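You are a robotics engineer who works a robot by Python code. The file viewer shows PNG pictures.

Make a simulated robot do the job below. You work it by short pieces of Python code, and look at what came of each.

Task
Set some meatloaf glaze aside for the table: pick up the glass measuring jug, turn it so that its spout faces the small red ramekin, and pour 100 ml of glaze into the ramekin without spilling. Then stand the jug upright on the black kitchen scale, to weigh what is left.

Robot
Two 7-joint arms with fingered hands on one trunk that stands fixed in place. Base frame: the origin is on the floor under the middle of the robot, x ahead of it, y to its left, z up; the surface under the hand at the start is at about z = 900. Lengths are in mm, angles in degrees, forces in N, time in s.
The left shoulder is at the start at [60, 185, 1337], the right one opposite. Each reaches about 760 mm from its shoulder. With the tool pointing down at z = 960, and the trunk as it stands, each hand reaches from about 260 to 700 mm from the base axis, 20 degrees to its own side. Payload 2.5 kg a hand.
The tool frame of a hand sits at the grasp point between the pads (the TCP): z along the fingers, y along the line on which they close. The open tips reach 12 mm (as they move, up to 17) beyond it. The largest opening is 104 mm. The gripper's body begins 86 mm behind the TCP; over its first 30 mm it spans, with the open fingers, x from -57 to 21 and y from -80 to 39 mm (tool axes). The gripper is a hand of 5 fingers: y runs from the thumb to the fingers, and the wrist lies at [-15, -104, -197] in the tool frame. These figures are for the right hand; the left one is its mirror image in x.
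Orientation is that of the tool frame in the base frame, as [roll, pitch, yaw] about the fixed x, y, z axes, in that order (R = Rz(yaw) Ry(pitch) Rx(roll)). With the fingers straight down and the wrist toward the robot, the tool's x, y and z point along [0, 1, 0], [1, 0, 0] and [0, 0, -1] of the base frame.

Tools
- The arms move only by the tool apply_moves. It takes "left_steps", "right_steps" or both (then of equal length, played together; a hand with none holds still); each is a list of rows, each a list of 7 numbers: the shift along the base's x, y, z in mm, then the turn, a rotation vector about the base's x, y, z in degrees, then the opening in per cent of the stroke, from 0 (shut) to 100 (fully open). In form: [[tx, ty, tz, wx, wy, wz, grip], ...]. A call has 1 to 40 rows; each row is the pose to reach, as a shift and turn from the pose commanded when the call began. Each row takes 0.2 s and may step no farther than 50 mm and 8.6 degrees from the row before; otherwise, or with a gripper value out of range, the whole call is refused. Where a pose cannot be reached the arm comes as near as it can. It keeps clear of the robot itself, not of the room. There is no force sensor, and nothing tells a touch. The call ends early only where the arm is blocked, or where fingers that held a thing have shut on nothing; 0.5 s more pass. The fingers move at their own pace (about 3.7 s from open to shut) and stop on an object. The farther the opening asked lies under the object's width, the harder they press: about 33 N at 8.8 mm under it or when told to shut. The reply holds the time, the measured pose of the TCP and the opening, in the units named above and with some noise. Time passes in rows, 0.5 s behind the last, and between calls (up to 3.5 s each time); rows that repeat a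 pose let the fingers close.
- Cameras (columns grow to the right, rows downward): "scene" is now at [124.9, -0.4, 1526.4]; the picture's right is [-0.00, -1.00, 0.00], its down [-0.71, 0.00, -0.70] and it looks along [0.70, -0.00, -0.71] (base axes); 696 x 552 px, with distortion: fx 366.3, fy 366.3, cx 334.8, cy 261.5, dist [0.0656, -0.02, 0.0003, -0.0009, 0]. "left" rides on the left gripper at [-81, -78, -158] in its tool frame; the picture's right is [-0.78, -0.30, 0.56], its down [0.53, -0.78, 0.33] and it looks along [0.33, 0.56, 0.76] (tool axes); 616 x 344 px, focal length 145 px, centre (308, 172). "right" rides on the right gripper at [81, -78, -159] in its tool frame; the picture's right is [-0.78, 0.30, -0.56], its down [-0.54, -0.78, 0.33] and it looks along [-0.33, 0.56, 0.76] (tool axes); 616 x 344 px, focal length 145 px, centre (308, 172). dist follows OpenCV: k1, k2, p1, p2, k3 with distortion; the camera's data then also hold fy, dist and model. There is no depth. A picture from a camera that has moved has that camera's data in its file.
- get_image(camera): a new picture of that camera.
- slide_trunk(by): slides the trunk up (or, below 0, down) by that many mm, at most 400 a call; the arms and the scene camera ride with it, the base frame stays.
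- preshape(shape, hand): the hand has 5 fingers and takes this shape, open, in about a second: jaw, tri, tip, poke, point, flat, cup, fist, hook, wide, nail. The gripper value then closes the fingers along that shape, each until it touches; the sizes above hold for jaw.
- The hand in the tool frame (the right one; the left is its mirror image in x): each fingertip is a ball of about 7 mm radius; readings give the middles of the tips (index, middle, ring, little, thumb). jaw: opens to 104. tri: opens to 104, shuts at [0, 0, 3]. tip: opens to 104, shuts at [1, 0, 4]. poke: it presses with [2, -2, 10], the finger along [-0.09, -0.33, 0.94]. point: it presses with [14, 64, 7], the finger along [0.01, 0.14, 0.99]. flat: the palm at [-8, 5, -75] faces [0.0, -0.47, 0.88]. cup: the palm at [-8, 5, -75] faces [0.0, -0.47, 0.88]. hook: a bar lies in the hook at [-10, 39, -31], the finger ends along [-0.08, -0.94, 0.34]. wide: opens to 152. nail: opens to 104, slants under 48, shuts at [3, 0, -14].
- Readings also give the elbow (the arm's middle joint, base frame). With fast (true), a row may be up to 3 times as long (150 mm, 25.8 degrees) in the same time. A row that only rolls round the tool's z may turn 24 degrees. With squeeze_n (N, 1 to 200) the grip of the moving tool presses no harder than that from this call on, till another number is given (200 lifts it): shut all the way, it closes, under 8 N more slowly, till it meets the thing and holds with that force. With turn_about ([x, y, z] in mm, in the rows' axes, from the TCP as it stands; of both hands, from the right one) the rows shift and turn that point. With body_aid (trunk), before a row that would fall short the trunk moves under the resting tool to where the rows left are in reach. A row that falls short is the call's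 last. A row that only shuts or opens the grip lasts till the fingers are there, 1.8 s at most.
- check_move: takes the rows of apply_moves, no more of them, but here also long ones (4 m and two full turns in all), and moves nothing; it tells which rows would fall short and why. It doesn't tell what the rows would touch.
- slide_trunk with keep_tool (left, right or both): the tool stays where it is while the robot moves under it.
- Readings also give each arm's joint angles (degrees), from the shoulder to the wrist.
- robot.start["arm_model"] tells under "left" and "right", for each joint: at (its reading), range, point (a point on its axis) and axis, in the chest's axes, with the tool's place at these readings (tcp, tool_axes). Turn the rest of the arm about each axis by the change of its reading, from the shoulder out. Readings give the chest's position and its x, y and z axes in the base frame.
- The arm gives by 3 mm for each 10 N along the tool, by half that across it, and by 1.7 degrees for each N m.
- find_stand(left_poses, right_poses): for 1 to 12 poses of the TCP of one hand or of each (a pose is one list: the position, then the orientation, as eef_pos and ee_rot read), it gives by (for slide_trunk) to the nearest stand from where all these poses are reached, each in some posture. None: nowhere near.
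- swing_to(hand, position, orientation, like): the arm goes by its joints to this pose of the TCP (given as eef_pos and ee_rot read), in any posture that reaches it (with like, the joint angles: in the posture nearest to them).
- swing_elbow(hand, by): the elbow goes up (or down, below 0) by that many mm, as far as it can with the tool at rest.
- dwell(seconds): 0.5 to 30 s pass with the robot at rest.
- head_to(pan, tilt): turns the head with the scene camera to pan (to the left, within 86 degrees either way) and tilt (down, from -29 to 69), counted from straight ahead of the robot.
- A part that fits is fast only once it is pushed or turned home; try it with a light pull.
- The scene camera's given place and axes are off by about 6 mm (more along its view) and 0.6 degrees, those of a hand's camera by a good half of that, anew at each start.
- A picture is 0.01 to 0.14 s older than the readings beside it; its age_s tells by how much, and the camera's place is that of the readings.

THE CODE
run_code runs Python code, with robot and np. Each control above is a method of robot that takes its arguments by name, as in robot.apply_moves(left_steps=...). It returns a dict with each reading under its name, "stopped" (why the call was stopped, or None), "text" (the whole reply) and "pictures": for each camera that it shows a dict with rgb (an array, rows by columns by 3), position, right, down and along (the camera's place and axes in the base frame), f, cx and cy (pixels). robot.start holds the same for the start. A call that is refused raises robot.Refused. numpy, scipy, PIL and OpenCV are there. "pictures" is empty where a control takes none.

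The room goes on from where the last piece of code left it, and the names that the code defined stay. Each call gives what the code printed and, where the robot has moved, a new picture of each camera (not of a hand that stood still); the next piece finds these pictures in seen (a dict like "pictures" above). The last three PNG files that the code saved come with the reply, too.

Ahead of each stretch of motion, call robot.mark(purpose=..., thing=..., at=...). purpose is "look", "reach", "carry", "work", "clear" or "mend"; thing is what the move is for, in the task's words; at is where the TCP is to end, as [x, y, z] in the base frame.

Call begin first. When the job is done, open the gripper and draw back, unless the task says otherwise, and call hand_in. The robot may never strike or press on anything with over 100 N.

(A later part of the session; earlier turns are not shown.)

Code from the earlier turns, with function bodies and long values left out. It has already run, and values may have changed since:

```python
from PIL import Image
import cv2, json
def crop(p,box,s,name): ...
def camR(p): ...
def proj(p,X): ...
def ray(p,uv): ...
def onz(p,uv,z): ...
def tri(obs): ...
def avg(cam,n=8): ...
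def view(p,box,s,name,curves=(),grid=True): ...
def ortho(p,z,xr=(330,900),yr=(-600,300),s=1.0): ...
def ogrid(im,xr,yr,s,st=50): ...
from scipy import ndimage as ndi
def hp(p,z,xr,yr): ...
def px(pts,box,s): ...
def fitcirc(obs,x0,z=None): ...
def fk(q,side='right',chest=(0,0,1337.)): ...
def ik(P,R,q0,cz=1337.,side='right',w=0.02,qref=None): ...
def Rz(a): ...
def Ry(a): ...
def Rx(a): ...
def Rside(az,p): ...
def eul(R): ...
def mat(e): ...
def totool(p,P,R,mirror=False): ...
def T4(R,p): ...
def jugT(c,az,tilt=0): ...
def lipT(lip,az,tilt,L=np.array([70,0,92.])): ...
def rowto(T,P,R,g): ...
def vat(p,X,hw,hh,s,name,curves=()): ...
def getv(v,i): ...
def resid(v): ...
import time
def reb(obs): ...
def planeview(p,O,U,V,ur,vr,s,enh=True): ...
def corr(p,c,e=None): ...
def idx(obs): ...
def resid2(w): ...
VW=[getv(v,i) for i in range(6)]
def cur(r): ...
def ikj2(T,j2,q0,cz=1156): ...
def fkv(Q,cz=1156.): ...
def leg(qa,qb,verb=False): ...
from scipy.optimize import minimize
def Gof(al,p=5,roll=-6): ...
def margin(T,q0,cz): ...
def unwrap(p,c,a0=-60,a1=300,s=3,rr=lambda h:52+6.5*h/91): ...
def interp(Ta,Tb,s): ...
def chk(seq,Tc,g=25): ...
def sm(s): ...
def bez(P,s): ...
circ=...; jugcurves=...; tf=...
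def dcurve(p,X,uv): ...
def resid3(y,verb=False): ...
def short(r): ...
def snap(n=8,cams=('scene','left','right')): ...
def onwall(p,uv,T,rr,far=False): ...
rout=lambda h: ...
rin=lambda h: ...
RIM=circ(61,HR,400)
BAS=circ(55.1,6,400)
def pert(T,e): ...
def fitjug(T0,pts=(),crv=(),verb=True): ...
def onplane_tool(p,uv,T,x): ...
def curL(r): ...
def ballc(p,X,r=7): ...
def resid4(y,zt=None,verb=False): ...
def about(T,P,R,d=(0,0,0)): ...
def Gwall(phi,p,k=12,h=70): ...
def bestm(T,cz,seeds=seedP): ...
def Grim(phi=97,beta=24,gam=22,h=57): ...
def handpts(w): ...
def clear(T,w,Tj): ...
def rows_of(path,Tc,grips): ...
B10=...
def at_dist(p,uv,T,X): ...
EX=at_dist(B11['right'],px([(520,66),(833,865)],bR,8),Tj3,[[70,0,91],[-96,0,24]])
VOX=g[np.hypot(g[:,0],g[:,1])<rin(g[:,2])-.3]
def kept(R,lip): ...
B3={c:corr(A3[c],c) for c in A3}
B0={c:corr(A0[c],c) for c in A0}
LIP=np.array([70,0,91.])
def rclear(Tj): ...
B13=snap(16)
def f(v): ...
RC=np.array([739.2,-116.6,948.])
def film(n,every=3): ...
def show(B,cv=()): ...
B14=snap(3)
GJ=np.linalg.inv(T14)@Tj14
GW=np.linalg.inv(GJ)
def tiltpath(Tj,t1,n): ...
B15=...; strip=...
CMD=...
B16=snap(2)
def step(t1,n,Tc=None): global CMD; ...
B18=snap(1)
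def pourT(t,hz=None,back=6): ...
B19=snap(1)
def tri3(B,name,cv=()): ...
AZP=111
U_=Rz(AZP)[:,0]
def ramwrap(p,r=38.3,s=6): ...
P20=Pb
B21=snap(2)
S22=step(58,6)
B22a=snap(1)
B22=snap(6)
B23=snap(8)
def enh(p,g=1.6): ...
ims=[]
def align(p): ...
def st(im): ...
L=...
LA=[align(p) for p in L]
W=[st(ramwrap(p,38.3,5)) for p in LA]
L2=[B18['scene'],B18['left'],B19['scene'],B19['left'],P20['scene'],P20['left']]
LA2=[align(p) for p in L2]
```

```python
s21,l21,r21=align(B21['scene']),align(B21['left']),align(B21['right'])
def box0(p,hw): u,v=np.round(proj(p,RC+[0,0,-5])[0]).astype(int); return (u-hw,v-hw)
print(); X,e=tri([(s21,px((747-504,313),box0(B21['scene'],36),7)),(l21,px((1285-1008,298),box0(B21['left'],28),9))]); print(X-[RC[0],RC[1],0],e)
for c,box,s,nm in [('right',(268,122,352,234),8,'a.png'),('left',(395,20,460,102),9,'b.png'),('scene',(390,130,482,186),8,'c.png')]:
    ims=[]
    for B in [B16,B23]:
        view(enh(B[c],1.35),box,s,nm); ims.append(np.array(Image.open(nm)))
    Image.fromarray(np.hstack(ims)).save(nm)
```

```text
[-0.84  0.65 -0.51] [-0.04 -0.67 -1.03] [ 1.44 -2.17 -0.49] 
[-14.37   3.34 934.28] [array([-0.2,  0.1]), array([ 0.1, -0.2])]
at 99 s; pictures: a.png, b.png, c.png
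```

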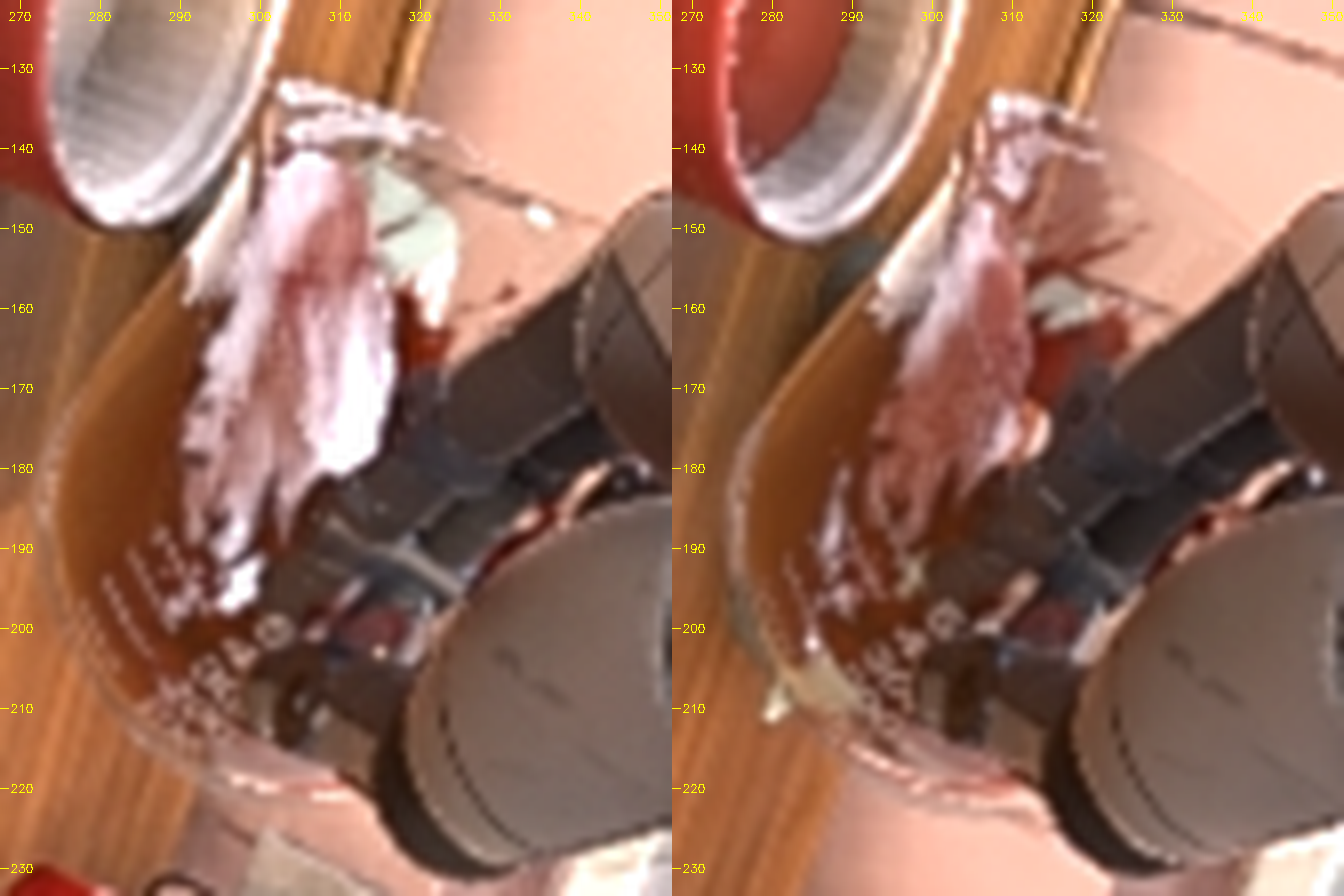

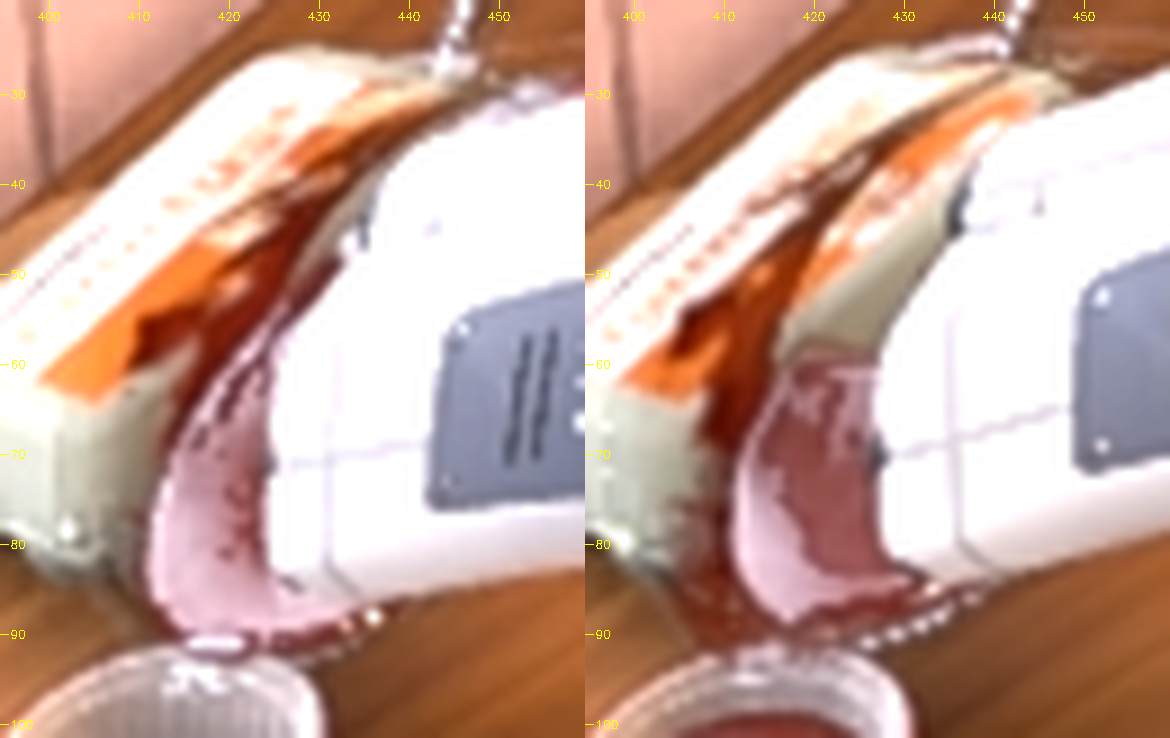

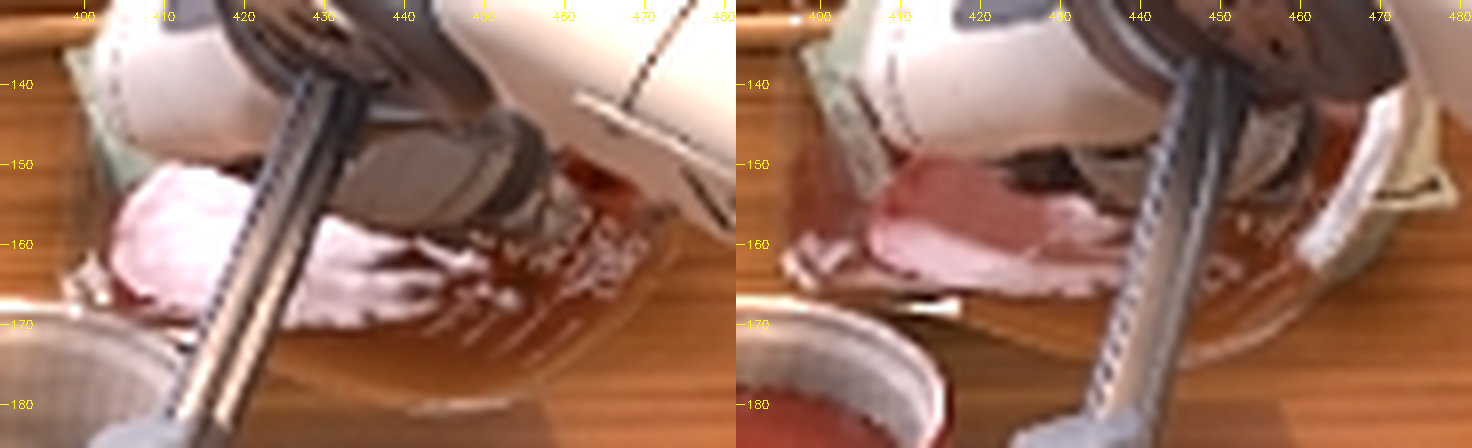

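```python
T22=cur(S22); r23,s23,l23=LA[9],LA[10],LA[11]
fR=lambda q:px(np.array(q)-[672,0],(268,122),8); fL=lambda q:px(np.array(q)-[585,0],(395,20),9); fS=lambda q:px(np.array(q)-[736,0],(390,130),8)
Tj23=fitjug(T22@GJ,[(B23['right'],np.r_[EX[:1]],fR([(992,93)]),.6),(B22['right'],EX[1:],px([(612,1015)],(240,65),6),.8),(s23,EX[:1],fS([(788,265)]),1.)],
 [(s23,BAS,fS([(1200,360),(1260,325),(1320,250),(1365,170),(1388,100)]),1.5),(B23['right'],BAS,fR([(738,480),(748,580),(795,680),(860,755),(950,795)]),1.2),(B23['right'],RIM,fR([(1100,135),(1170,185),(1225,235),(1040,500),(1120,575)]),1.2),
 (l23,RIM,fL([(1000,42),(930,52),(968,596),(935,622),(880,645),(655,540),(685,620)]),.9)])
print('lip',tf(Tj23,LIP)-RC,rclear(Tj23))
P=[]
for p,uv in [(l23,fL([(790,620),(750,570),(733,500),(745,430),(775,380)])),(B23['right'],fR([(992,205),(1018,270),(1030,330),(1028,390)])),(s23,fS([(868,235),(880,190),(905,160)]))]:
    X=tf(Tj23,onwall(p,uv,Tj23,rin,True)); print(X[:,2]); P.append(X)
X=tf(Tj23,onplane_tool(l23,fL([(800,352),(835,352),(872,354)]),Tj23@T4(Ry(-90),[0,0,0]),6)@Ry(-90).T); print(X[:,2],tf(np.linalg.inv(Tj23),X)); P.append(X)
P=np.vstack(P); u=Tj23[:2,0]/np.linalg.norm(Tj23[:2,0]); co=np.polyfit(P[:,:2]@u,P[:,2],1); Vw=tf(Tj23,VOX); print(co[0],(Vw[:,2]<np.polyval(co,Vw[:,:2]@u)).sum()/1e3,[(z,int((Vw[:,2]<z).sum()/1e3)) for z in range(972,990,2)])
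cv=jugcurves(Tj23); view(B23['right'],(240,85,380,245),6,'a.png',cv); view(l23,(380,0,500,130),7,'b.png',cv); view(s23,(350,70,510,220),6,'c.png',cv)
```

```text
jug [ 786.91 -225.96  986.05] az,tilt,roll [103.35  56.07  -9.77] rms 1.27 sd [0.86 2.11 1.67 1.29 1.13 1.81]
lip [[ 6.48 -2.51 30.03]] (13.594883031313481, 40.664140509237654, 838.8034848439171)
[979.06 973.61 976.39 980.78 980.3 ]
[979.69 978.26 980.78 982.22]
[977.32 977.37 978.02]
[984.67 984.53 983.99] [[ 10.89 -45.97   6.  ]
 [  9.95 -36.29   6.  ]
 [  9.44 -26.14   6.  ]]
-0.08517365945343479 97.743 [(972, 48), (974, 57), (976, 68), (978, 79), (980, 92), (982, 105), (984, 120), (986, 136), (988, 152)]
at 99 s; pictures: a.png, b.png, c.png
```

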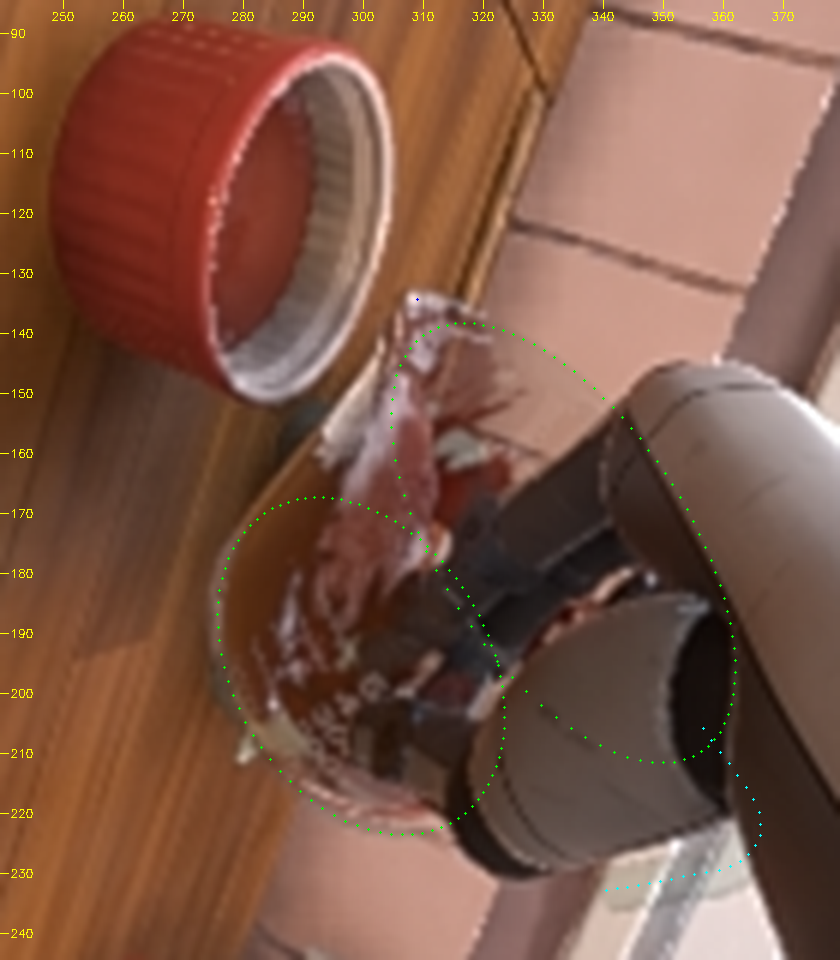

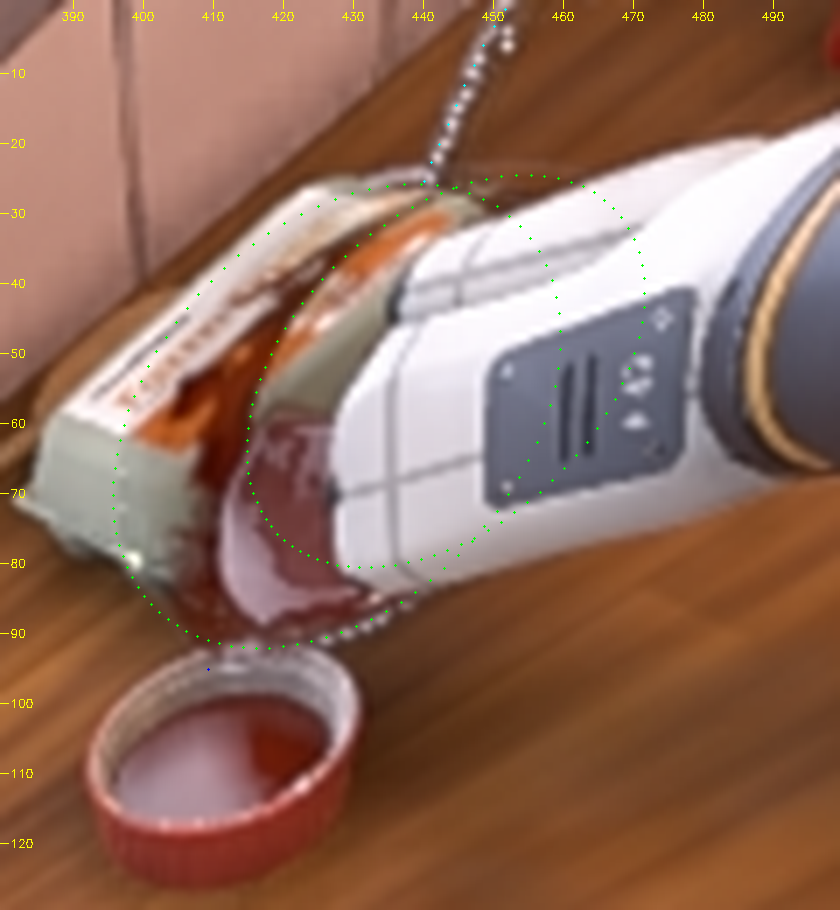

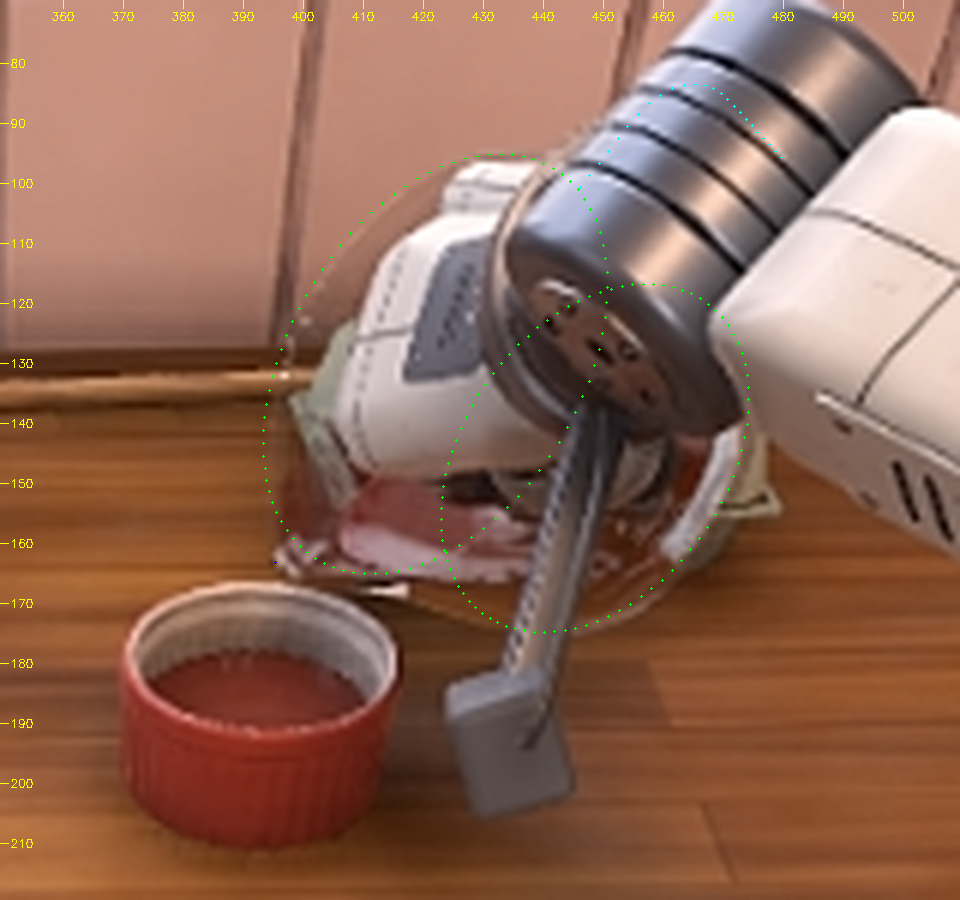

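```python
ZZ=np.arange(906,958,.25)
def level(p,azr=(12,45)):
    A,Z=np.meshgrid(np.radians(np.arange(azr[0],azr[1],1.5)),ZZ)
    P=np.c_[RC[0]+38.3*np.cos(A).ravel(),RC[1]+38.3*np.sin(A).ravel(),Z.ravel()]
    uv=proj(p,P).reshape(A.shape+(2,)).astype(np.float32); g=cv2.remap(p['rgb'][...,1].astype(np.float32),uv[...,0],uv[...,1],cv2.INTER_CUBIC).mean(1)
    d=np.gradient(ndi.gaussian_filter1d(np.log(g+10),4)); m=(ZZ>914)&(ZZ<935.5); i=np.argmax(d*m); w=np.maximum(0,d-.5*d[i])*(abs(ZZ-ZZ[i])<4)
    return float((w*ZZ).sum()/w.sum())
for nm,B in [('21',B21),('22a',B22a),('22',B22),('23',B23)]:
    t0=time.time(); a=align(B['right']); b=align(B['scene']); print(nm,np.array([level(a),level(a,(-55,-25)),level(b),level(b,(-55,-30))]),round(time.time()-t0,2))
```

```text
[ 1.44 -2.17 -0.49] [-0.84  0.65 -0.51] 21 [918.72 923.17 917.56 923.9 ] 0.02
[ 0.2  -1.8  -0.76] [-0.94  0.59 -0.75] 22a [926.1  926.63 925.52 927.4 ] 0.02
[ 0.25 -1.79 -0.66] [-0.88  0.61 -0.57] 22 [926.16 926.81 925.66 927.21] 0.02
[ 0.25 -1.78 -0.66] [-0.84  0.62 -0.52] 23 [926.02 926.54 925.41 927.26] 0.02
at 99 s; pictures: none, as the robot has not moved
```

```python
def pourT(t,hz=None,back=7): 
    hz=np.interp(t,[30,36,45,55,65],[54,46,35,26,21]) if hz is None else hz
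    return lipT(RC-U_*back+[-3,-1,hz],AZP,t,LIP)
def lev():
    a=corr(robot.get_image(camera='right')['pictures']['right'],'right'); b=corr(robot.get_image(camera='scene')['pictures']['scene'],'scene')
    import io,contextlib
    with contextlib.redirect_stdout(io.StringIO()): a=align(a); b=align(b)
    return np.array([level(a,(18,48)),level(a,(-55,-28)),level(b,(15,45)),level(b,(-52,-35))]),a,b
S24=step(77,7); LOG=[]; t0=time.time()
try:
    for i in range(60):
        v,a,b=lev(); LOG.append((v,a,b))
        if len(LOG)>=3 and np.median([x[0].mean() for x in LOG[-3:]])>=929.2: break
        if time.time()-t0>40: break
finally:
    reached=len(LOG)>=3 and np.median([x[0].mean() for x in LOG[-3:]])>=928.2
    if reached or len(LOG)<3: S25=step(57,6)
print(len(LOG),time.time()-t0,reached); print(np.array([x[0].mean() for x in LOG]))
v,a,b=lev(); print('after',v,v.mean())
sel=[LOG[int(k)] for k in np.linspace(0,len(LOG)-1,6)]
strip([x[1] for x in sel],'a.png'); Image.fromarray(np.vstack([np.hstack([ramwrap(x[1]),ramwrap(x[2])]) for x in [sel[3],sel[5],(v,a,b)]])).save('b.png')
```

```text
{'stopped': None, 'time': 100.3, 'right_eef_pos': [705.2, -185.1, 1031.0], 'right_ee_rot': [-133.3, 64.3, 177.0], 'right_width': 0.3, 'right_fingertips': [[8.0, 2.7, 3.9], [-9.9, -1.5, 2.1], [-27.1, 0.1, 0.8], [-42.4, 4.9, -13.0], [1.3, -12.5, 2.6]], 'right_joint angles': [90.3, 21.1, -95.4, 63.6, 29.7, -57.5, -15.9], 'right_elbow': [319.3, -262.9, 1155.8], 'chest position': [1.3, -0.4, 1157.4]}
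[111.64  76.82   0.23] [[ 0.19 -8.72 19.54]]
20 41.33424973487854 False
[926.35 926.41 926.28 926.24 926.24 926.23 926.19 926.16 926.24 926.37 926.9  926.92 926.84 926.9  926.97 927.24 927.1  927.21 927.3  927.49]
after [926.83 927.9  926.32 929.  ] 927.5136241269403
at 104 s; pictures: scene, right, a.png, b.png
```

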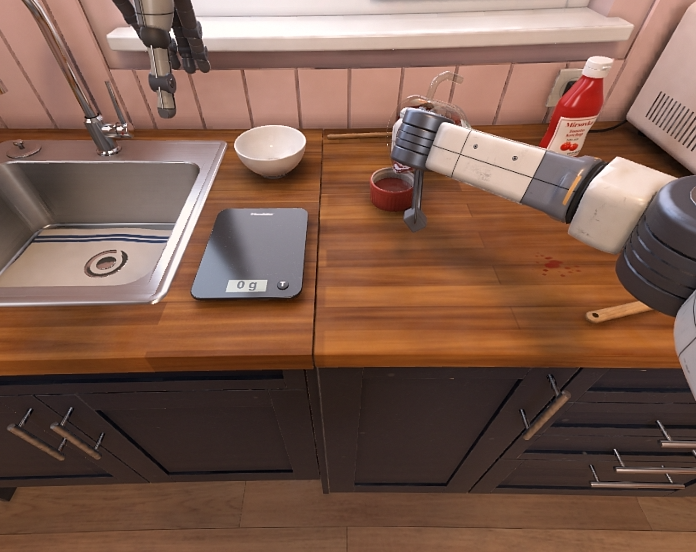

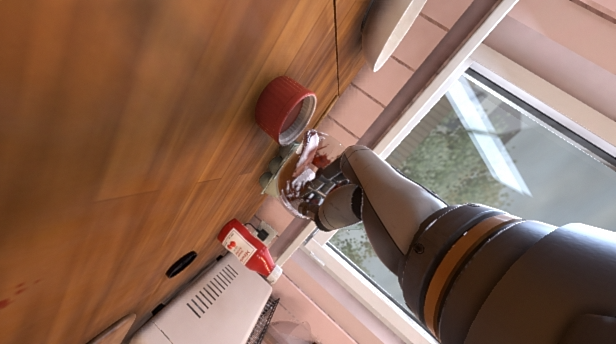

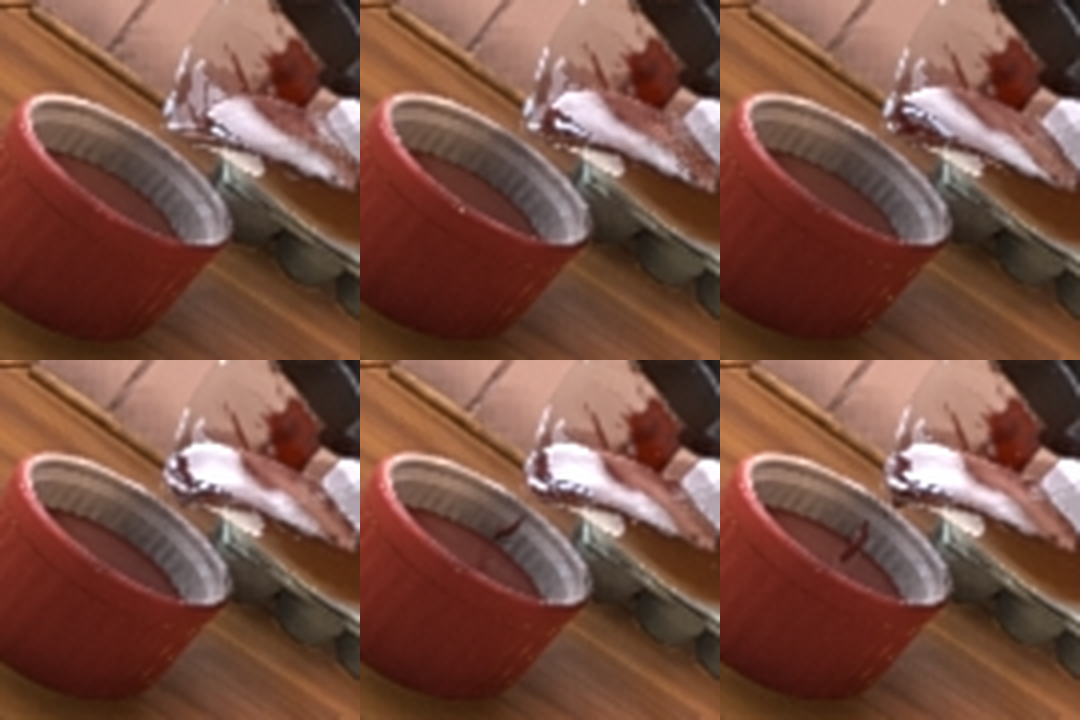

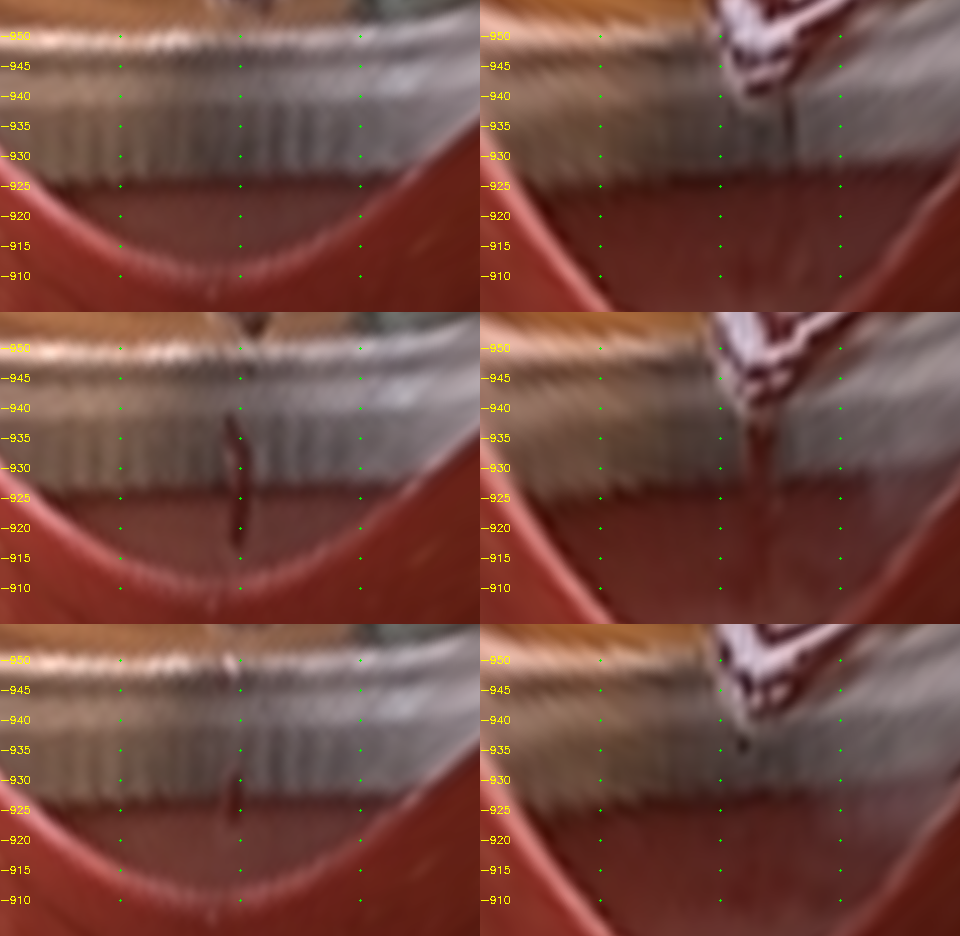

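```python
LOG2=[]; t0=time.time()
try:
    for i in range(18):
        v,a,b=lev(); LOG2.append(v)
        if v.mean()>=929.6: break
finally:
    S25=step(55,6)
print(np.array(LOG2),np.mean(LOG2,1))
v,a,b=lev(); print('after',v,v.mean())
Image.fromarray(np.hstack([ramwrap(a),ramwrap(b)])).save('a.png')
```

```text
{'stopped': None, 'time': 113.0, 'right_eef_pos': [711.6, -202.6, 1016.0], 'right_ee_rot': [-165.6, 50.5, 149.4], 'right_width': 0.3, 'right_fingertips': [[8.0, 2.7, 3.9], [-9.9, -1.5, 2.1], [-27.2, -0.3, 1.0], [-41.6, 4.1, -10.6], [1.3, -13.7, 2.5]], 'right_joint angles': [89.7, 25.0, -87.2, 55.2, 52.9, -48.5, -26.7], 'right_elbow': [311.9, -280.7, 1157.8], 'chest position': [1.2, -0.4, 1157.4]}
[111.14  55.01  -0.32] [[-0.69 -7.1  25.33]]
[[927.83 928.89 926.95 929.63]
 [927.89 928.93 927.01 929.67]
 [927.88 928.91 927.04 929.62]
 [927.97 929.03 927.23 929.91]
 [928.   928.99 927.38 930.08]
 [927.95 928.97 927.44 929.62]
 [927.97 929.02 927.65 929.95]
 [928.13 929.09 927.8  929.95]
 [928.13 929.23 927.55 929.75]
 [928.19 929.27 927.53 929.84]
 [928.22 929.29 927.42 929.89]
 [928.3  929.28 927.52 929.75]
 [928.35 929.34 927.65 930.02]
 [928.31 929.25 927.62 929.99]
 [928.36 929.3  927.58 929.91]
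 [928.36 929.29 928.06 930.1 ]
 [928.53 929.49 927.88 930.1 ]
 [928.47 929.5  928.08 930.54]] [928.32 928.38 928.36 928.54 928.61 928.5  928.65 928.74 928.67 928.71 928.7  928.71 928.84 928.8  928.79 928.95 929.   929.15]
after [929.07 929.42 928.92 929.98] 929.3495836840459
at 113 s; pictures: scene, right, a.png
```

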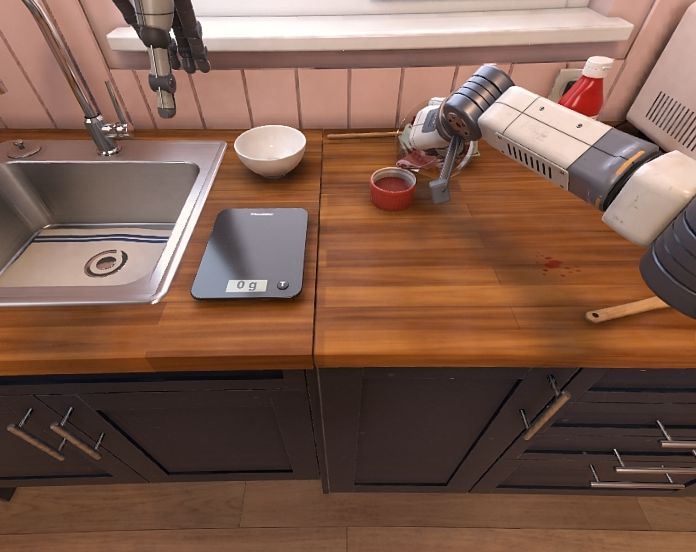

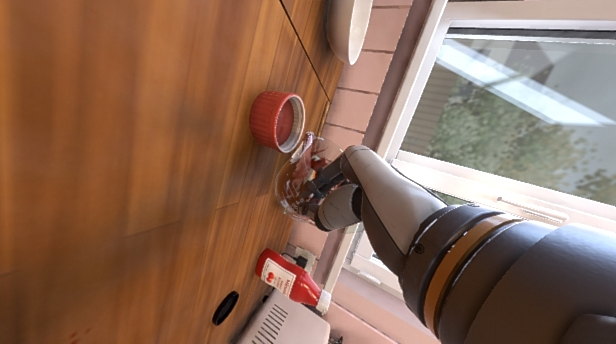

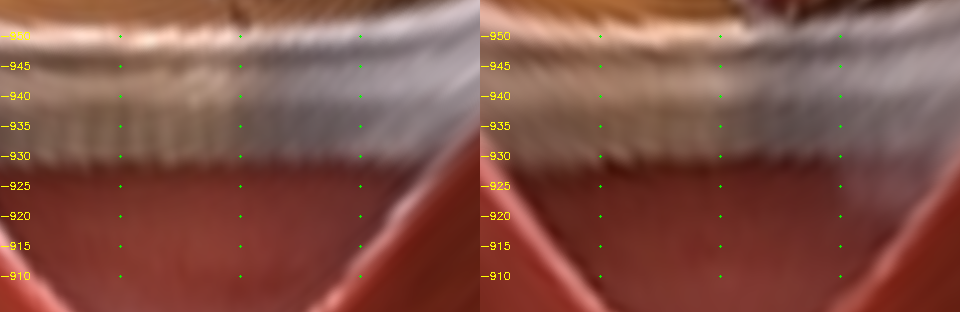

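```python
v,a,b=lev(); print('settled',v,v.mean())
if v.mean()<930.0:
    S26=step(80,7); robot.dwell(seconds=1.5); LOG3=[]; t0=time.time()
    try:
        for i in range(24):
            v,a,b=lev(); LOG3.append(v)
            if v.mean()>=930.25: break
    finally:
        S27=step(54,7)
    print(np.mean(LOG3,1),LOG3[-1],time.time()-t0)
    v,a,b=lev(); print('after',v,v.mean())
Image.fromarray(np.hstack([ramwrap(a),ramwrap(b)])).save('a.png')
```

```text
settled [927.98 928.93 928.38 929.53] 928.7034024552
{'stopped': None, 'time': 118.2, 'right_eef_pos': [703.7, -180.3, 1034.0], 'right_ee_rot': [-126.7, 65.4, -176.9], 'right_width': 0.3, 'right_fingertips': [[8.0, 2.7, 3.9], [-9.9, -1.5, 2.1], [-28.5, -0.3, 1.4], [-42.4, 4.5, -11.2], [1.3, -13.7, 2.5]], 'right_joint angles': [90.5, 20.3, -97.6, 64.3, 27.4, -58.6, -14.4], 'right_elbow': [319.3, -261.2, 1156.7], 'chest position': [1.0, 0.2, 1159.4]}
[111.84  79.83   0.3 ] [[-0.2  -7.   20.35]]
{'stopped': None, 'time': 122.2, 'right_eef_pos': [713.2, -204.7, 1017.0], 'right_ee_rot': [-166.5, 49.6, 148.6], 'right_width': 0.3, 'right_fingertips': [[8.0, 2.7, 3.9], [-10.9, -0.4, 1.7], [-27.1, -1.3, 1.2], [-41.8, 4.9, -11.2], [1.6, -13.1, 3.3]], 'right_joint angles': [89.3, 24.5, -85.8, 53.5, 54.0, -48.5, -28.4], 'right_elbow': [313.6, -280.3, 1158.0], 'chest position': [1.1, 0.1, 1159.3]}
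[111.16  53.95  -0.16] [[ 0.72 -8.55 27.43]]
[928.8  928.82 928.83 928.83 928.79 928.82 928.8  928.79 928.82 928.79 928.78 928.82 928.8  928.81 928.82 928.82 928.8  928.82 928.81 928.79 928.8  928.8  928.8  928.82] [928.74 929.27 928.64 928.64] 22.607100009918213
after [928.58 928.84 928.31 929.62] 928.8377889705922
at 122 s; pictures: scene, a.png
```

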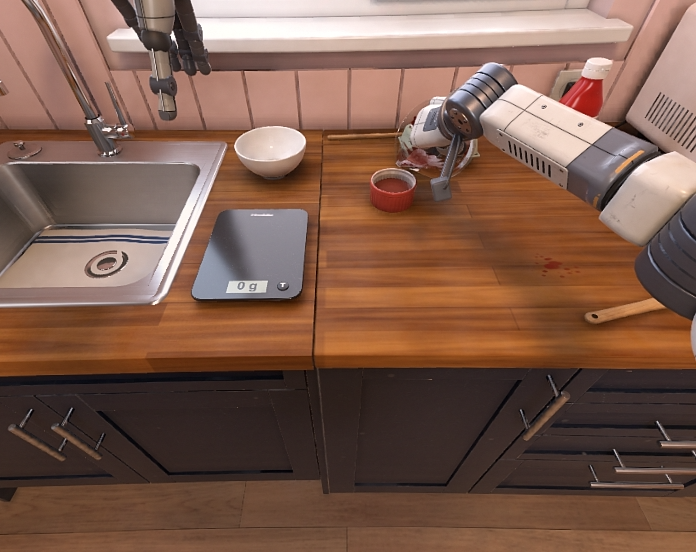

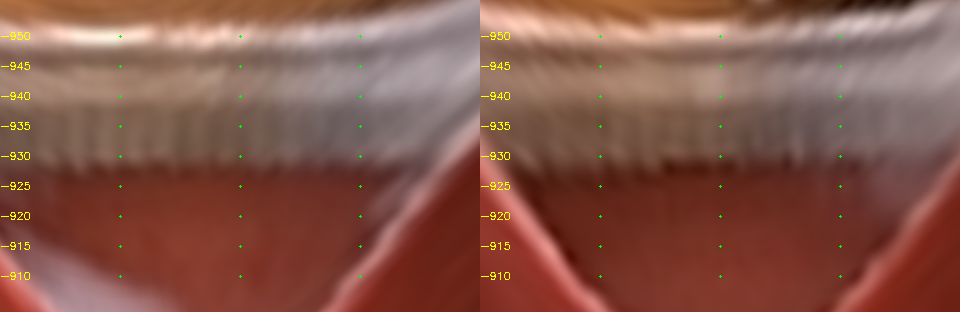

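```python
S28=step(81,7); robot.dwell(seconds=2.0); LOG4=[]; t0=time.time()
try:
    for i in range(14):
        v,a,b=lev(); LOG4.append((v,a,b))
        if v.mean()>=930.5: break
        if time.time()-t0>70: break
        robot.dwell(seconds=0.8 if v.mean()<929.7 else 0.5)
finally:
    S29=step(54,7)
print(np.array([x[0].mean() for x in LOG4]),LOG4[-1][0],time.time()-t0)
v,a,b=lev(); print('after',v,v.mean())
sel=[LOG4[int(k)] for k in np.linspace(0,len(LOG4)-1,6)]
strip([x[1] for x in sel],'b.png'); Image.fromarray(np.hstack([ramwrap(a),ramwrap(b)])).save('a.png')
```

```text
{'stopped': None, 'time': 125.4, 'right_eef_pos': [702.7, -181.0, 1034.4], 'right_ee_rot': [-123.6, 65.5, -174.2], 'right_width': 0.3, 'right_fingertips': [[8.0, 2.7, 3.9], [-10.9, -0.8, 1.9], [-26.9, -0.1, 0.7], [-41.5, 4.3, -11.5], [2.0, -13.0, 3.2]], 'right_joint angles': [91.6, 19.8, -99.1, 64.4, 27.7, -59.2, -14.0], 'right_elbow': [321.1, -256.2, 1163.0], 'chest position': [1.2, -0.7, 1156.1]}
[113.55  81.08   2.16] [[-0.85 -9.25 19.63]]
{'stopped': None, 'time': 140.5, 'right_eef_pos': [711.5, -204.6, 1015.9], 'right_ee_rot': [-166.4, 49.8, 148.6], 'right_width': 0.3, 'right_fingertips': [[6.0, 4.4, 3.9], [-10.9, -0.8, 1.9], [-28.5, -0.8, 0.8], [-43.5, 4.8, -10.7], [0.8, -12.6, 1.9]], 'right_joint angles': [90.0, 25.0, -87.1, 54.6, 54.1, -48.6, -27.4], 'right_elbow': [312.1, -283.2, 1158.1], 'chest position': [1.1, -0.8, 1156.1]}
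[110.99  54.15  -0.28] [[-0.78 -8.6  26.18]]
[928.95 928.95 928.92 928.92 928.96 928.91 928.9  928.93 928.9  928.88 928.89 928.92 928.89 928.91] [928.47 929.07 928.71 929.37] 36.99078631401062
after [928.74 929.45 928.31 929.38] 928.9710133391924
at 141 s; pictures: scene, b.png, a.png
```

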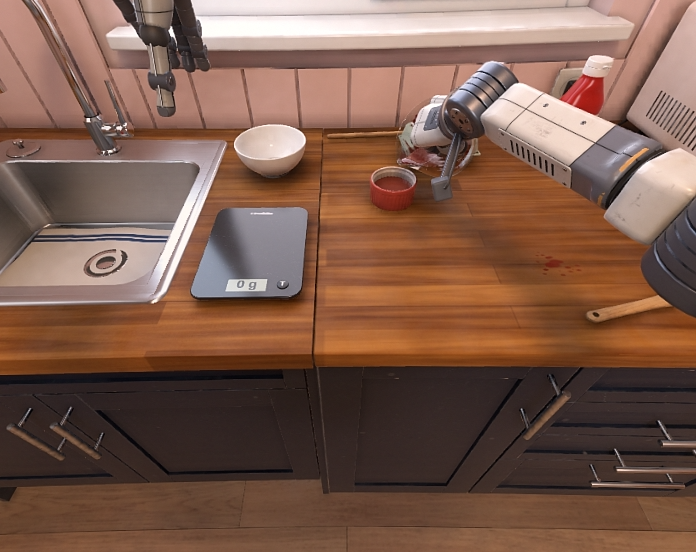

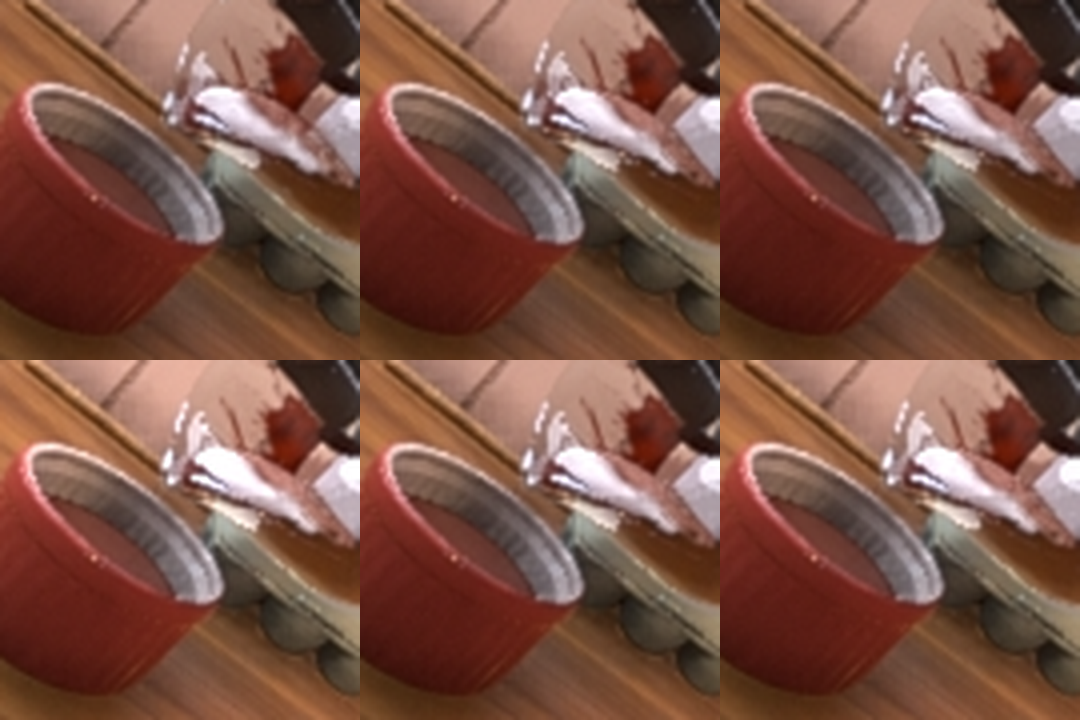

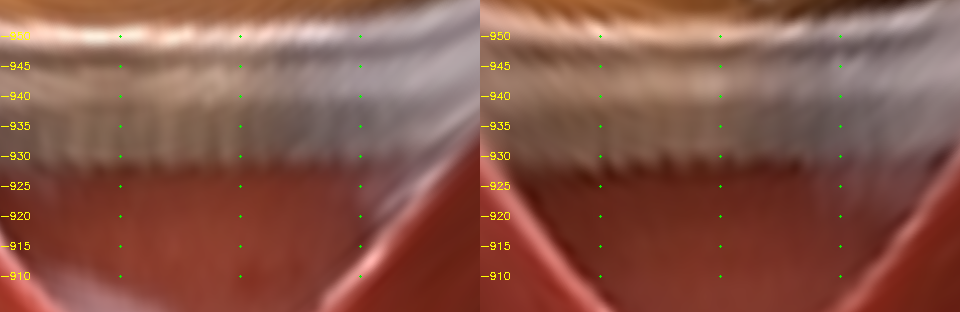

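```python
import io,contextlib
def levR():
    a=corr(robot.get_image(camera='right')['pictures']['right'],'right')
    with contextlib.redirect_stdout(io.StringIO()): a=align(a)
    return np.array([level(a,(16,38)),level(a,(-46,-27))]),a
print([np.array([level(x[1],(16,38)),level(x[1],(-46,-27))]) for x in LOG4[-2:]])
t=chk([pourT(t)@GW for t in [70,84,90,96]],CMD,0); print(t)
if t.startswith('every'):
    tilt=84.; S30=step(tilt,8); LOG5=[]; t0=time.time(); done=True
    try:
        v,a=levR(); base=v.mean(); LOG5.append((v,a,tilt)); stall=0
        for i in range(60):
            if v.mean()>=base+1.65: break
            if time.time()-t0>75: break
            if v.mean()<base+.35 or stall>=6:
                if tilt>=96: done=False; break
                tilt+=1.5; stall=0
                with contextlib.redirect_stdout(io.StringIO()): S30=step(tilt,2)
            vp=v.mean(); v,a=levR(); LOG5.append((v,a,tilt)); stall=stall+1 if v.mean()<vp+.05 else 0
    finally:
        if done: S31=step(54,7)
    print([(x[2],float(round(x[0].mean(),2))) for x in LOG5],time.time()-t0,done)
    v,a,b=lev(); print('after',v,v.mean())
    sel=[LOG5[int(k)] for k in np.linspace(0,len(LOG5)-1,6)]
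    strip([x[1] for x in sel],'b.png'); Image.fromarray(np.hstack([ramwrap(a),ramwrap(b)])).save('a.png')
```

```text
[array([913.63, 929.09]), array([913.77, 929.09])]
every row is in reach
{'stopped': None, 'time': 146.5, 'right_eef_pos': [700.7, -176.2, 1036.0], 'right_ee_rot': [-116.6, 65.8, -167.7], 'right_width': 0.3, 'right_fingertips': [[6.1, 2.6, 4.4], [-9.8, -1.4, 2.1], [-26.2, -0.3, 1.7], [-42.0, 3.6, -10.1], [0.8, -12.6, 1.9]], 'right_joint angles': [91.0, 18.8, -100.1, 64.8, 24.9, -60.6, -13.5], 'right_elbow': [323.6, -252.9, 1161.4], 'chest position': [0.2, -0.4, 1158.8]}
[117.76  83.94   6.28] [[-2.08 -7.69 19.09]]
{'stopped': None, 'time': 150.7, 'right_eef_pos': [711.1, -203.6, 1015.7], 'right_ee_rot': [-166.3, 49.8, 148.7], 'right_width': 0.3, 'right_fingertips': [[6.1, 2.6, 4.4], [-9.8, -1.4, 2.1], [-26.2, -0.3, 1.7], [-43.3, 3.8, -11.0], [1.3, -13.1, 1.9]], 'right_joint angles': [89.4, 24.9, -86.3, 54.4, 53.6, -48.4, -27.7], 'right_elbow': [312.7, -281.8, 1157.2], 'chest position': [0.3, -0.3, 1158.8]}
[111.08  54.19  -0.19] [[-1.23 -7.63 25.89]]
[(84.0, 922.55), (85.5, 923.57), (85.5, 917.94), (87.0, 924.16), (87.0, 924.38)] 17.70229411125183 True
after [930.73 931.09 930.42 931.18] 930.8542963339323
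at 151 s; pictures: scene, b.png, a.png
```

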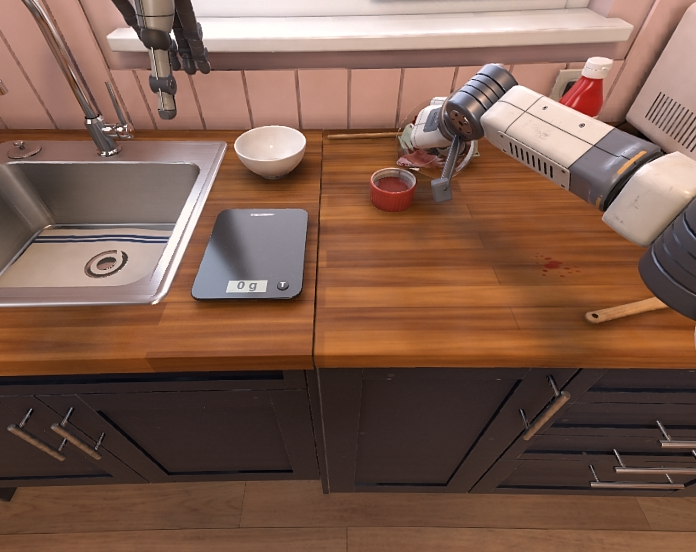

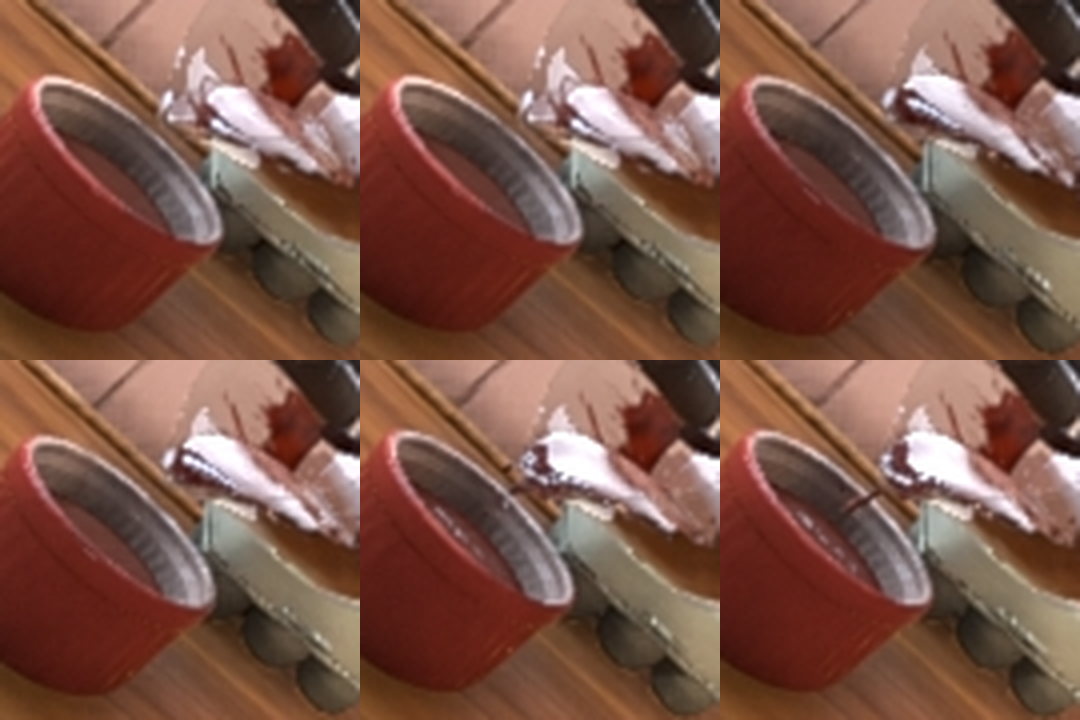

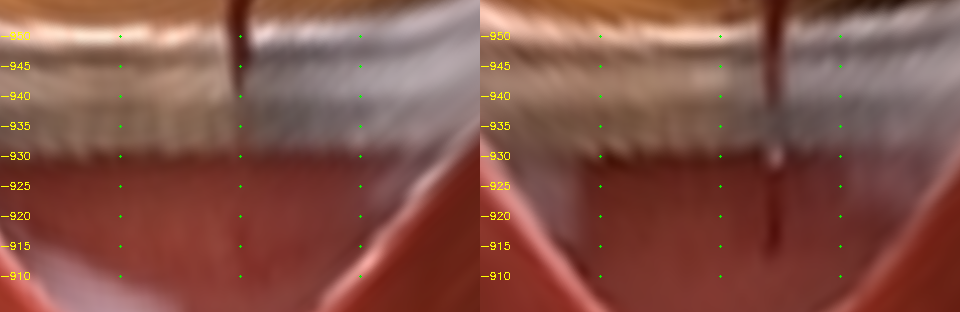

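```python
B32=snap(3); a,b=align(B32['right']),align(B32['scene'])
v=np.array([level(a,(18,48)),level(a,(-55,-28)),level(b,(15,45)),level(b,(-52,-35))]); print(v,v.mean(),(v.mean()-909.5)*np.pi*38.2**2/1e3)
tri3(B32,'a.png')
view(B3['scene'],(180,195,320,310),7,'b.png'); view(B3['left'],(315,145,425,255),8,'c.png')
```

```text
[-0.88 -1.75 -0.08] [-0.84  0.55 -0.91] [930.47 931.07 930.49 931.3 ] 930.8322546036126 97.79425823363192
at 152 s; pictures: a.png, b.png, c.png
```

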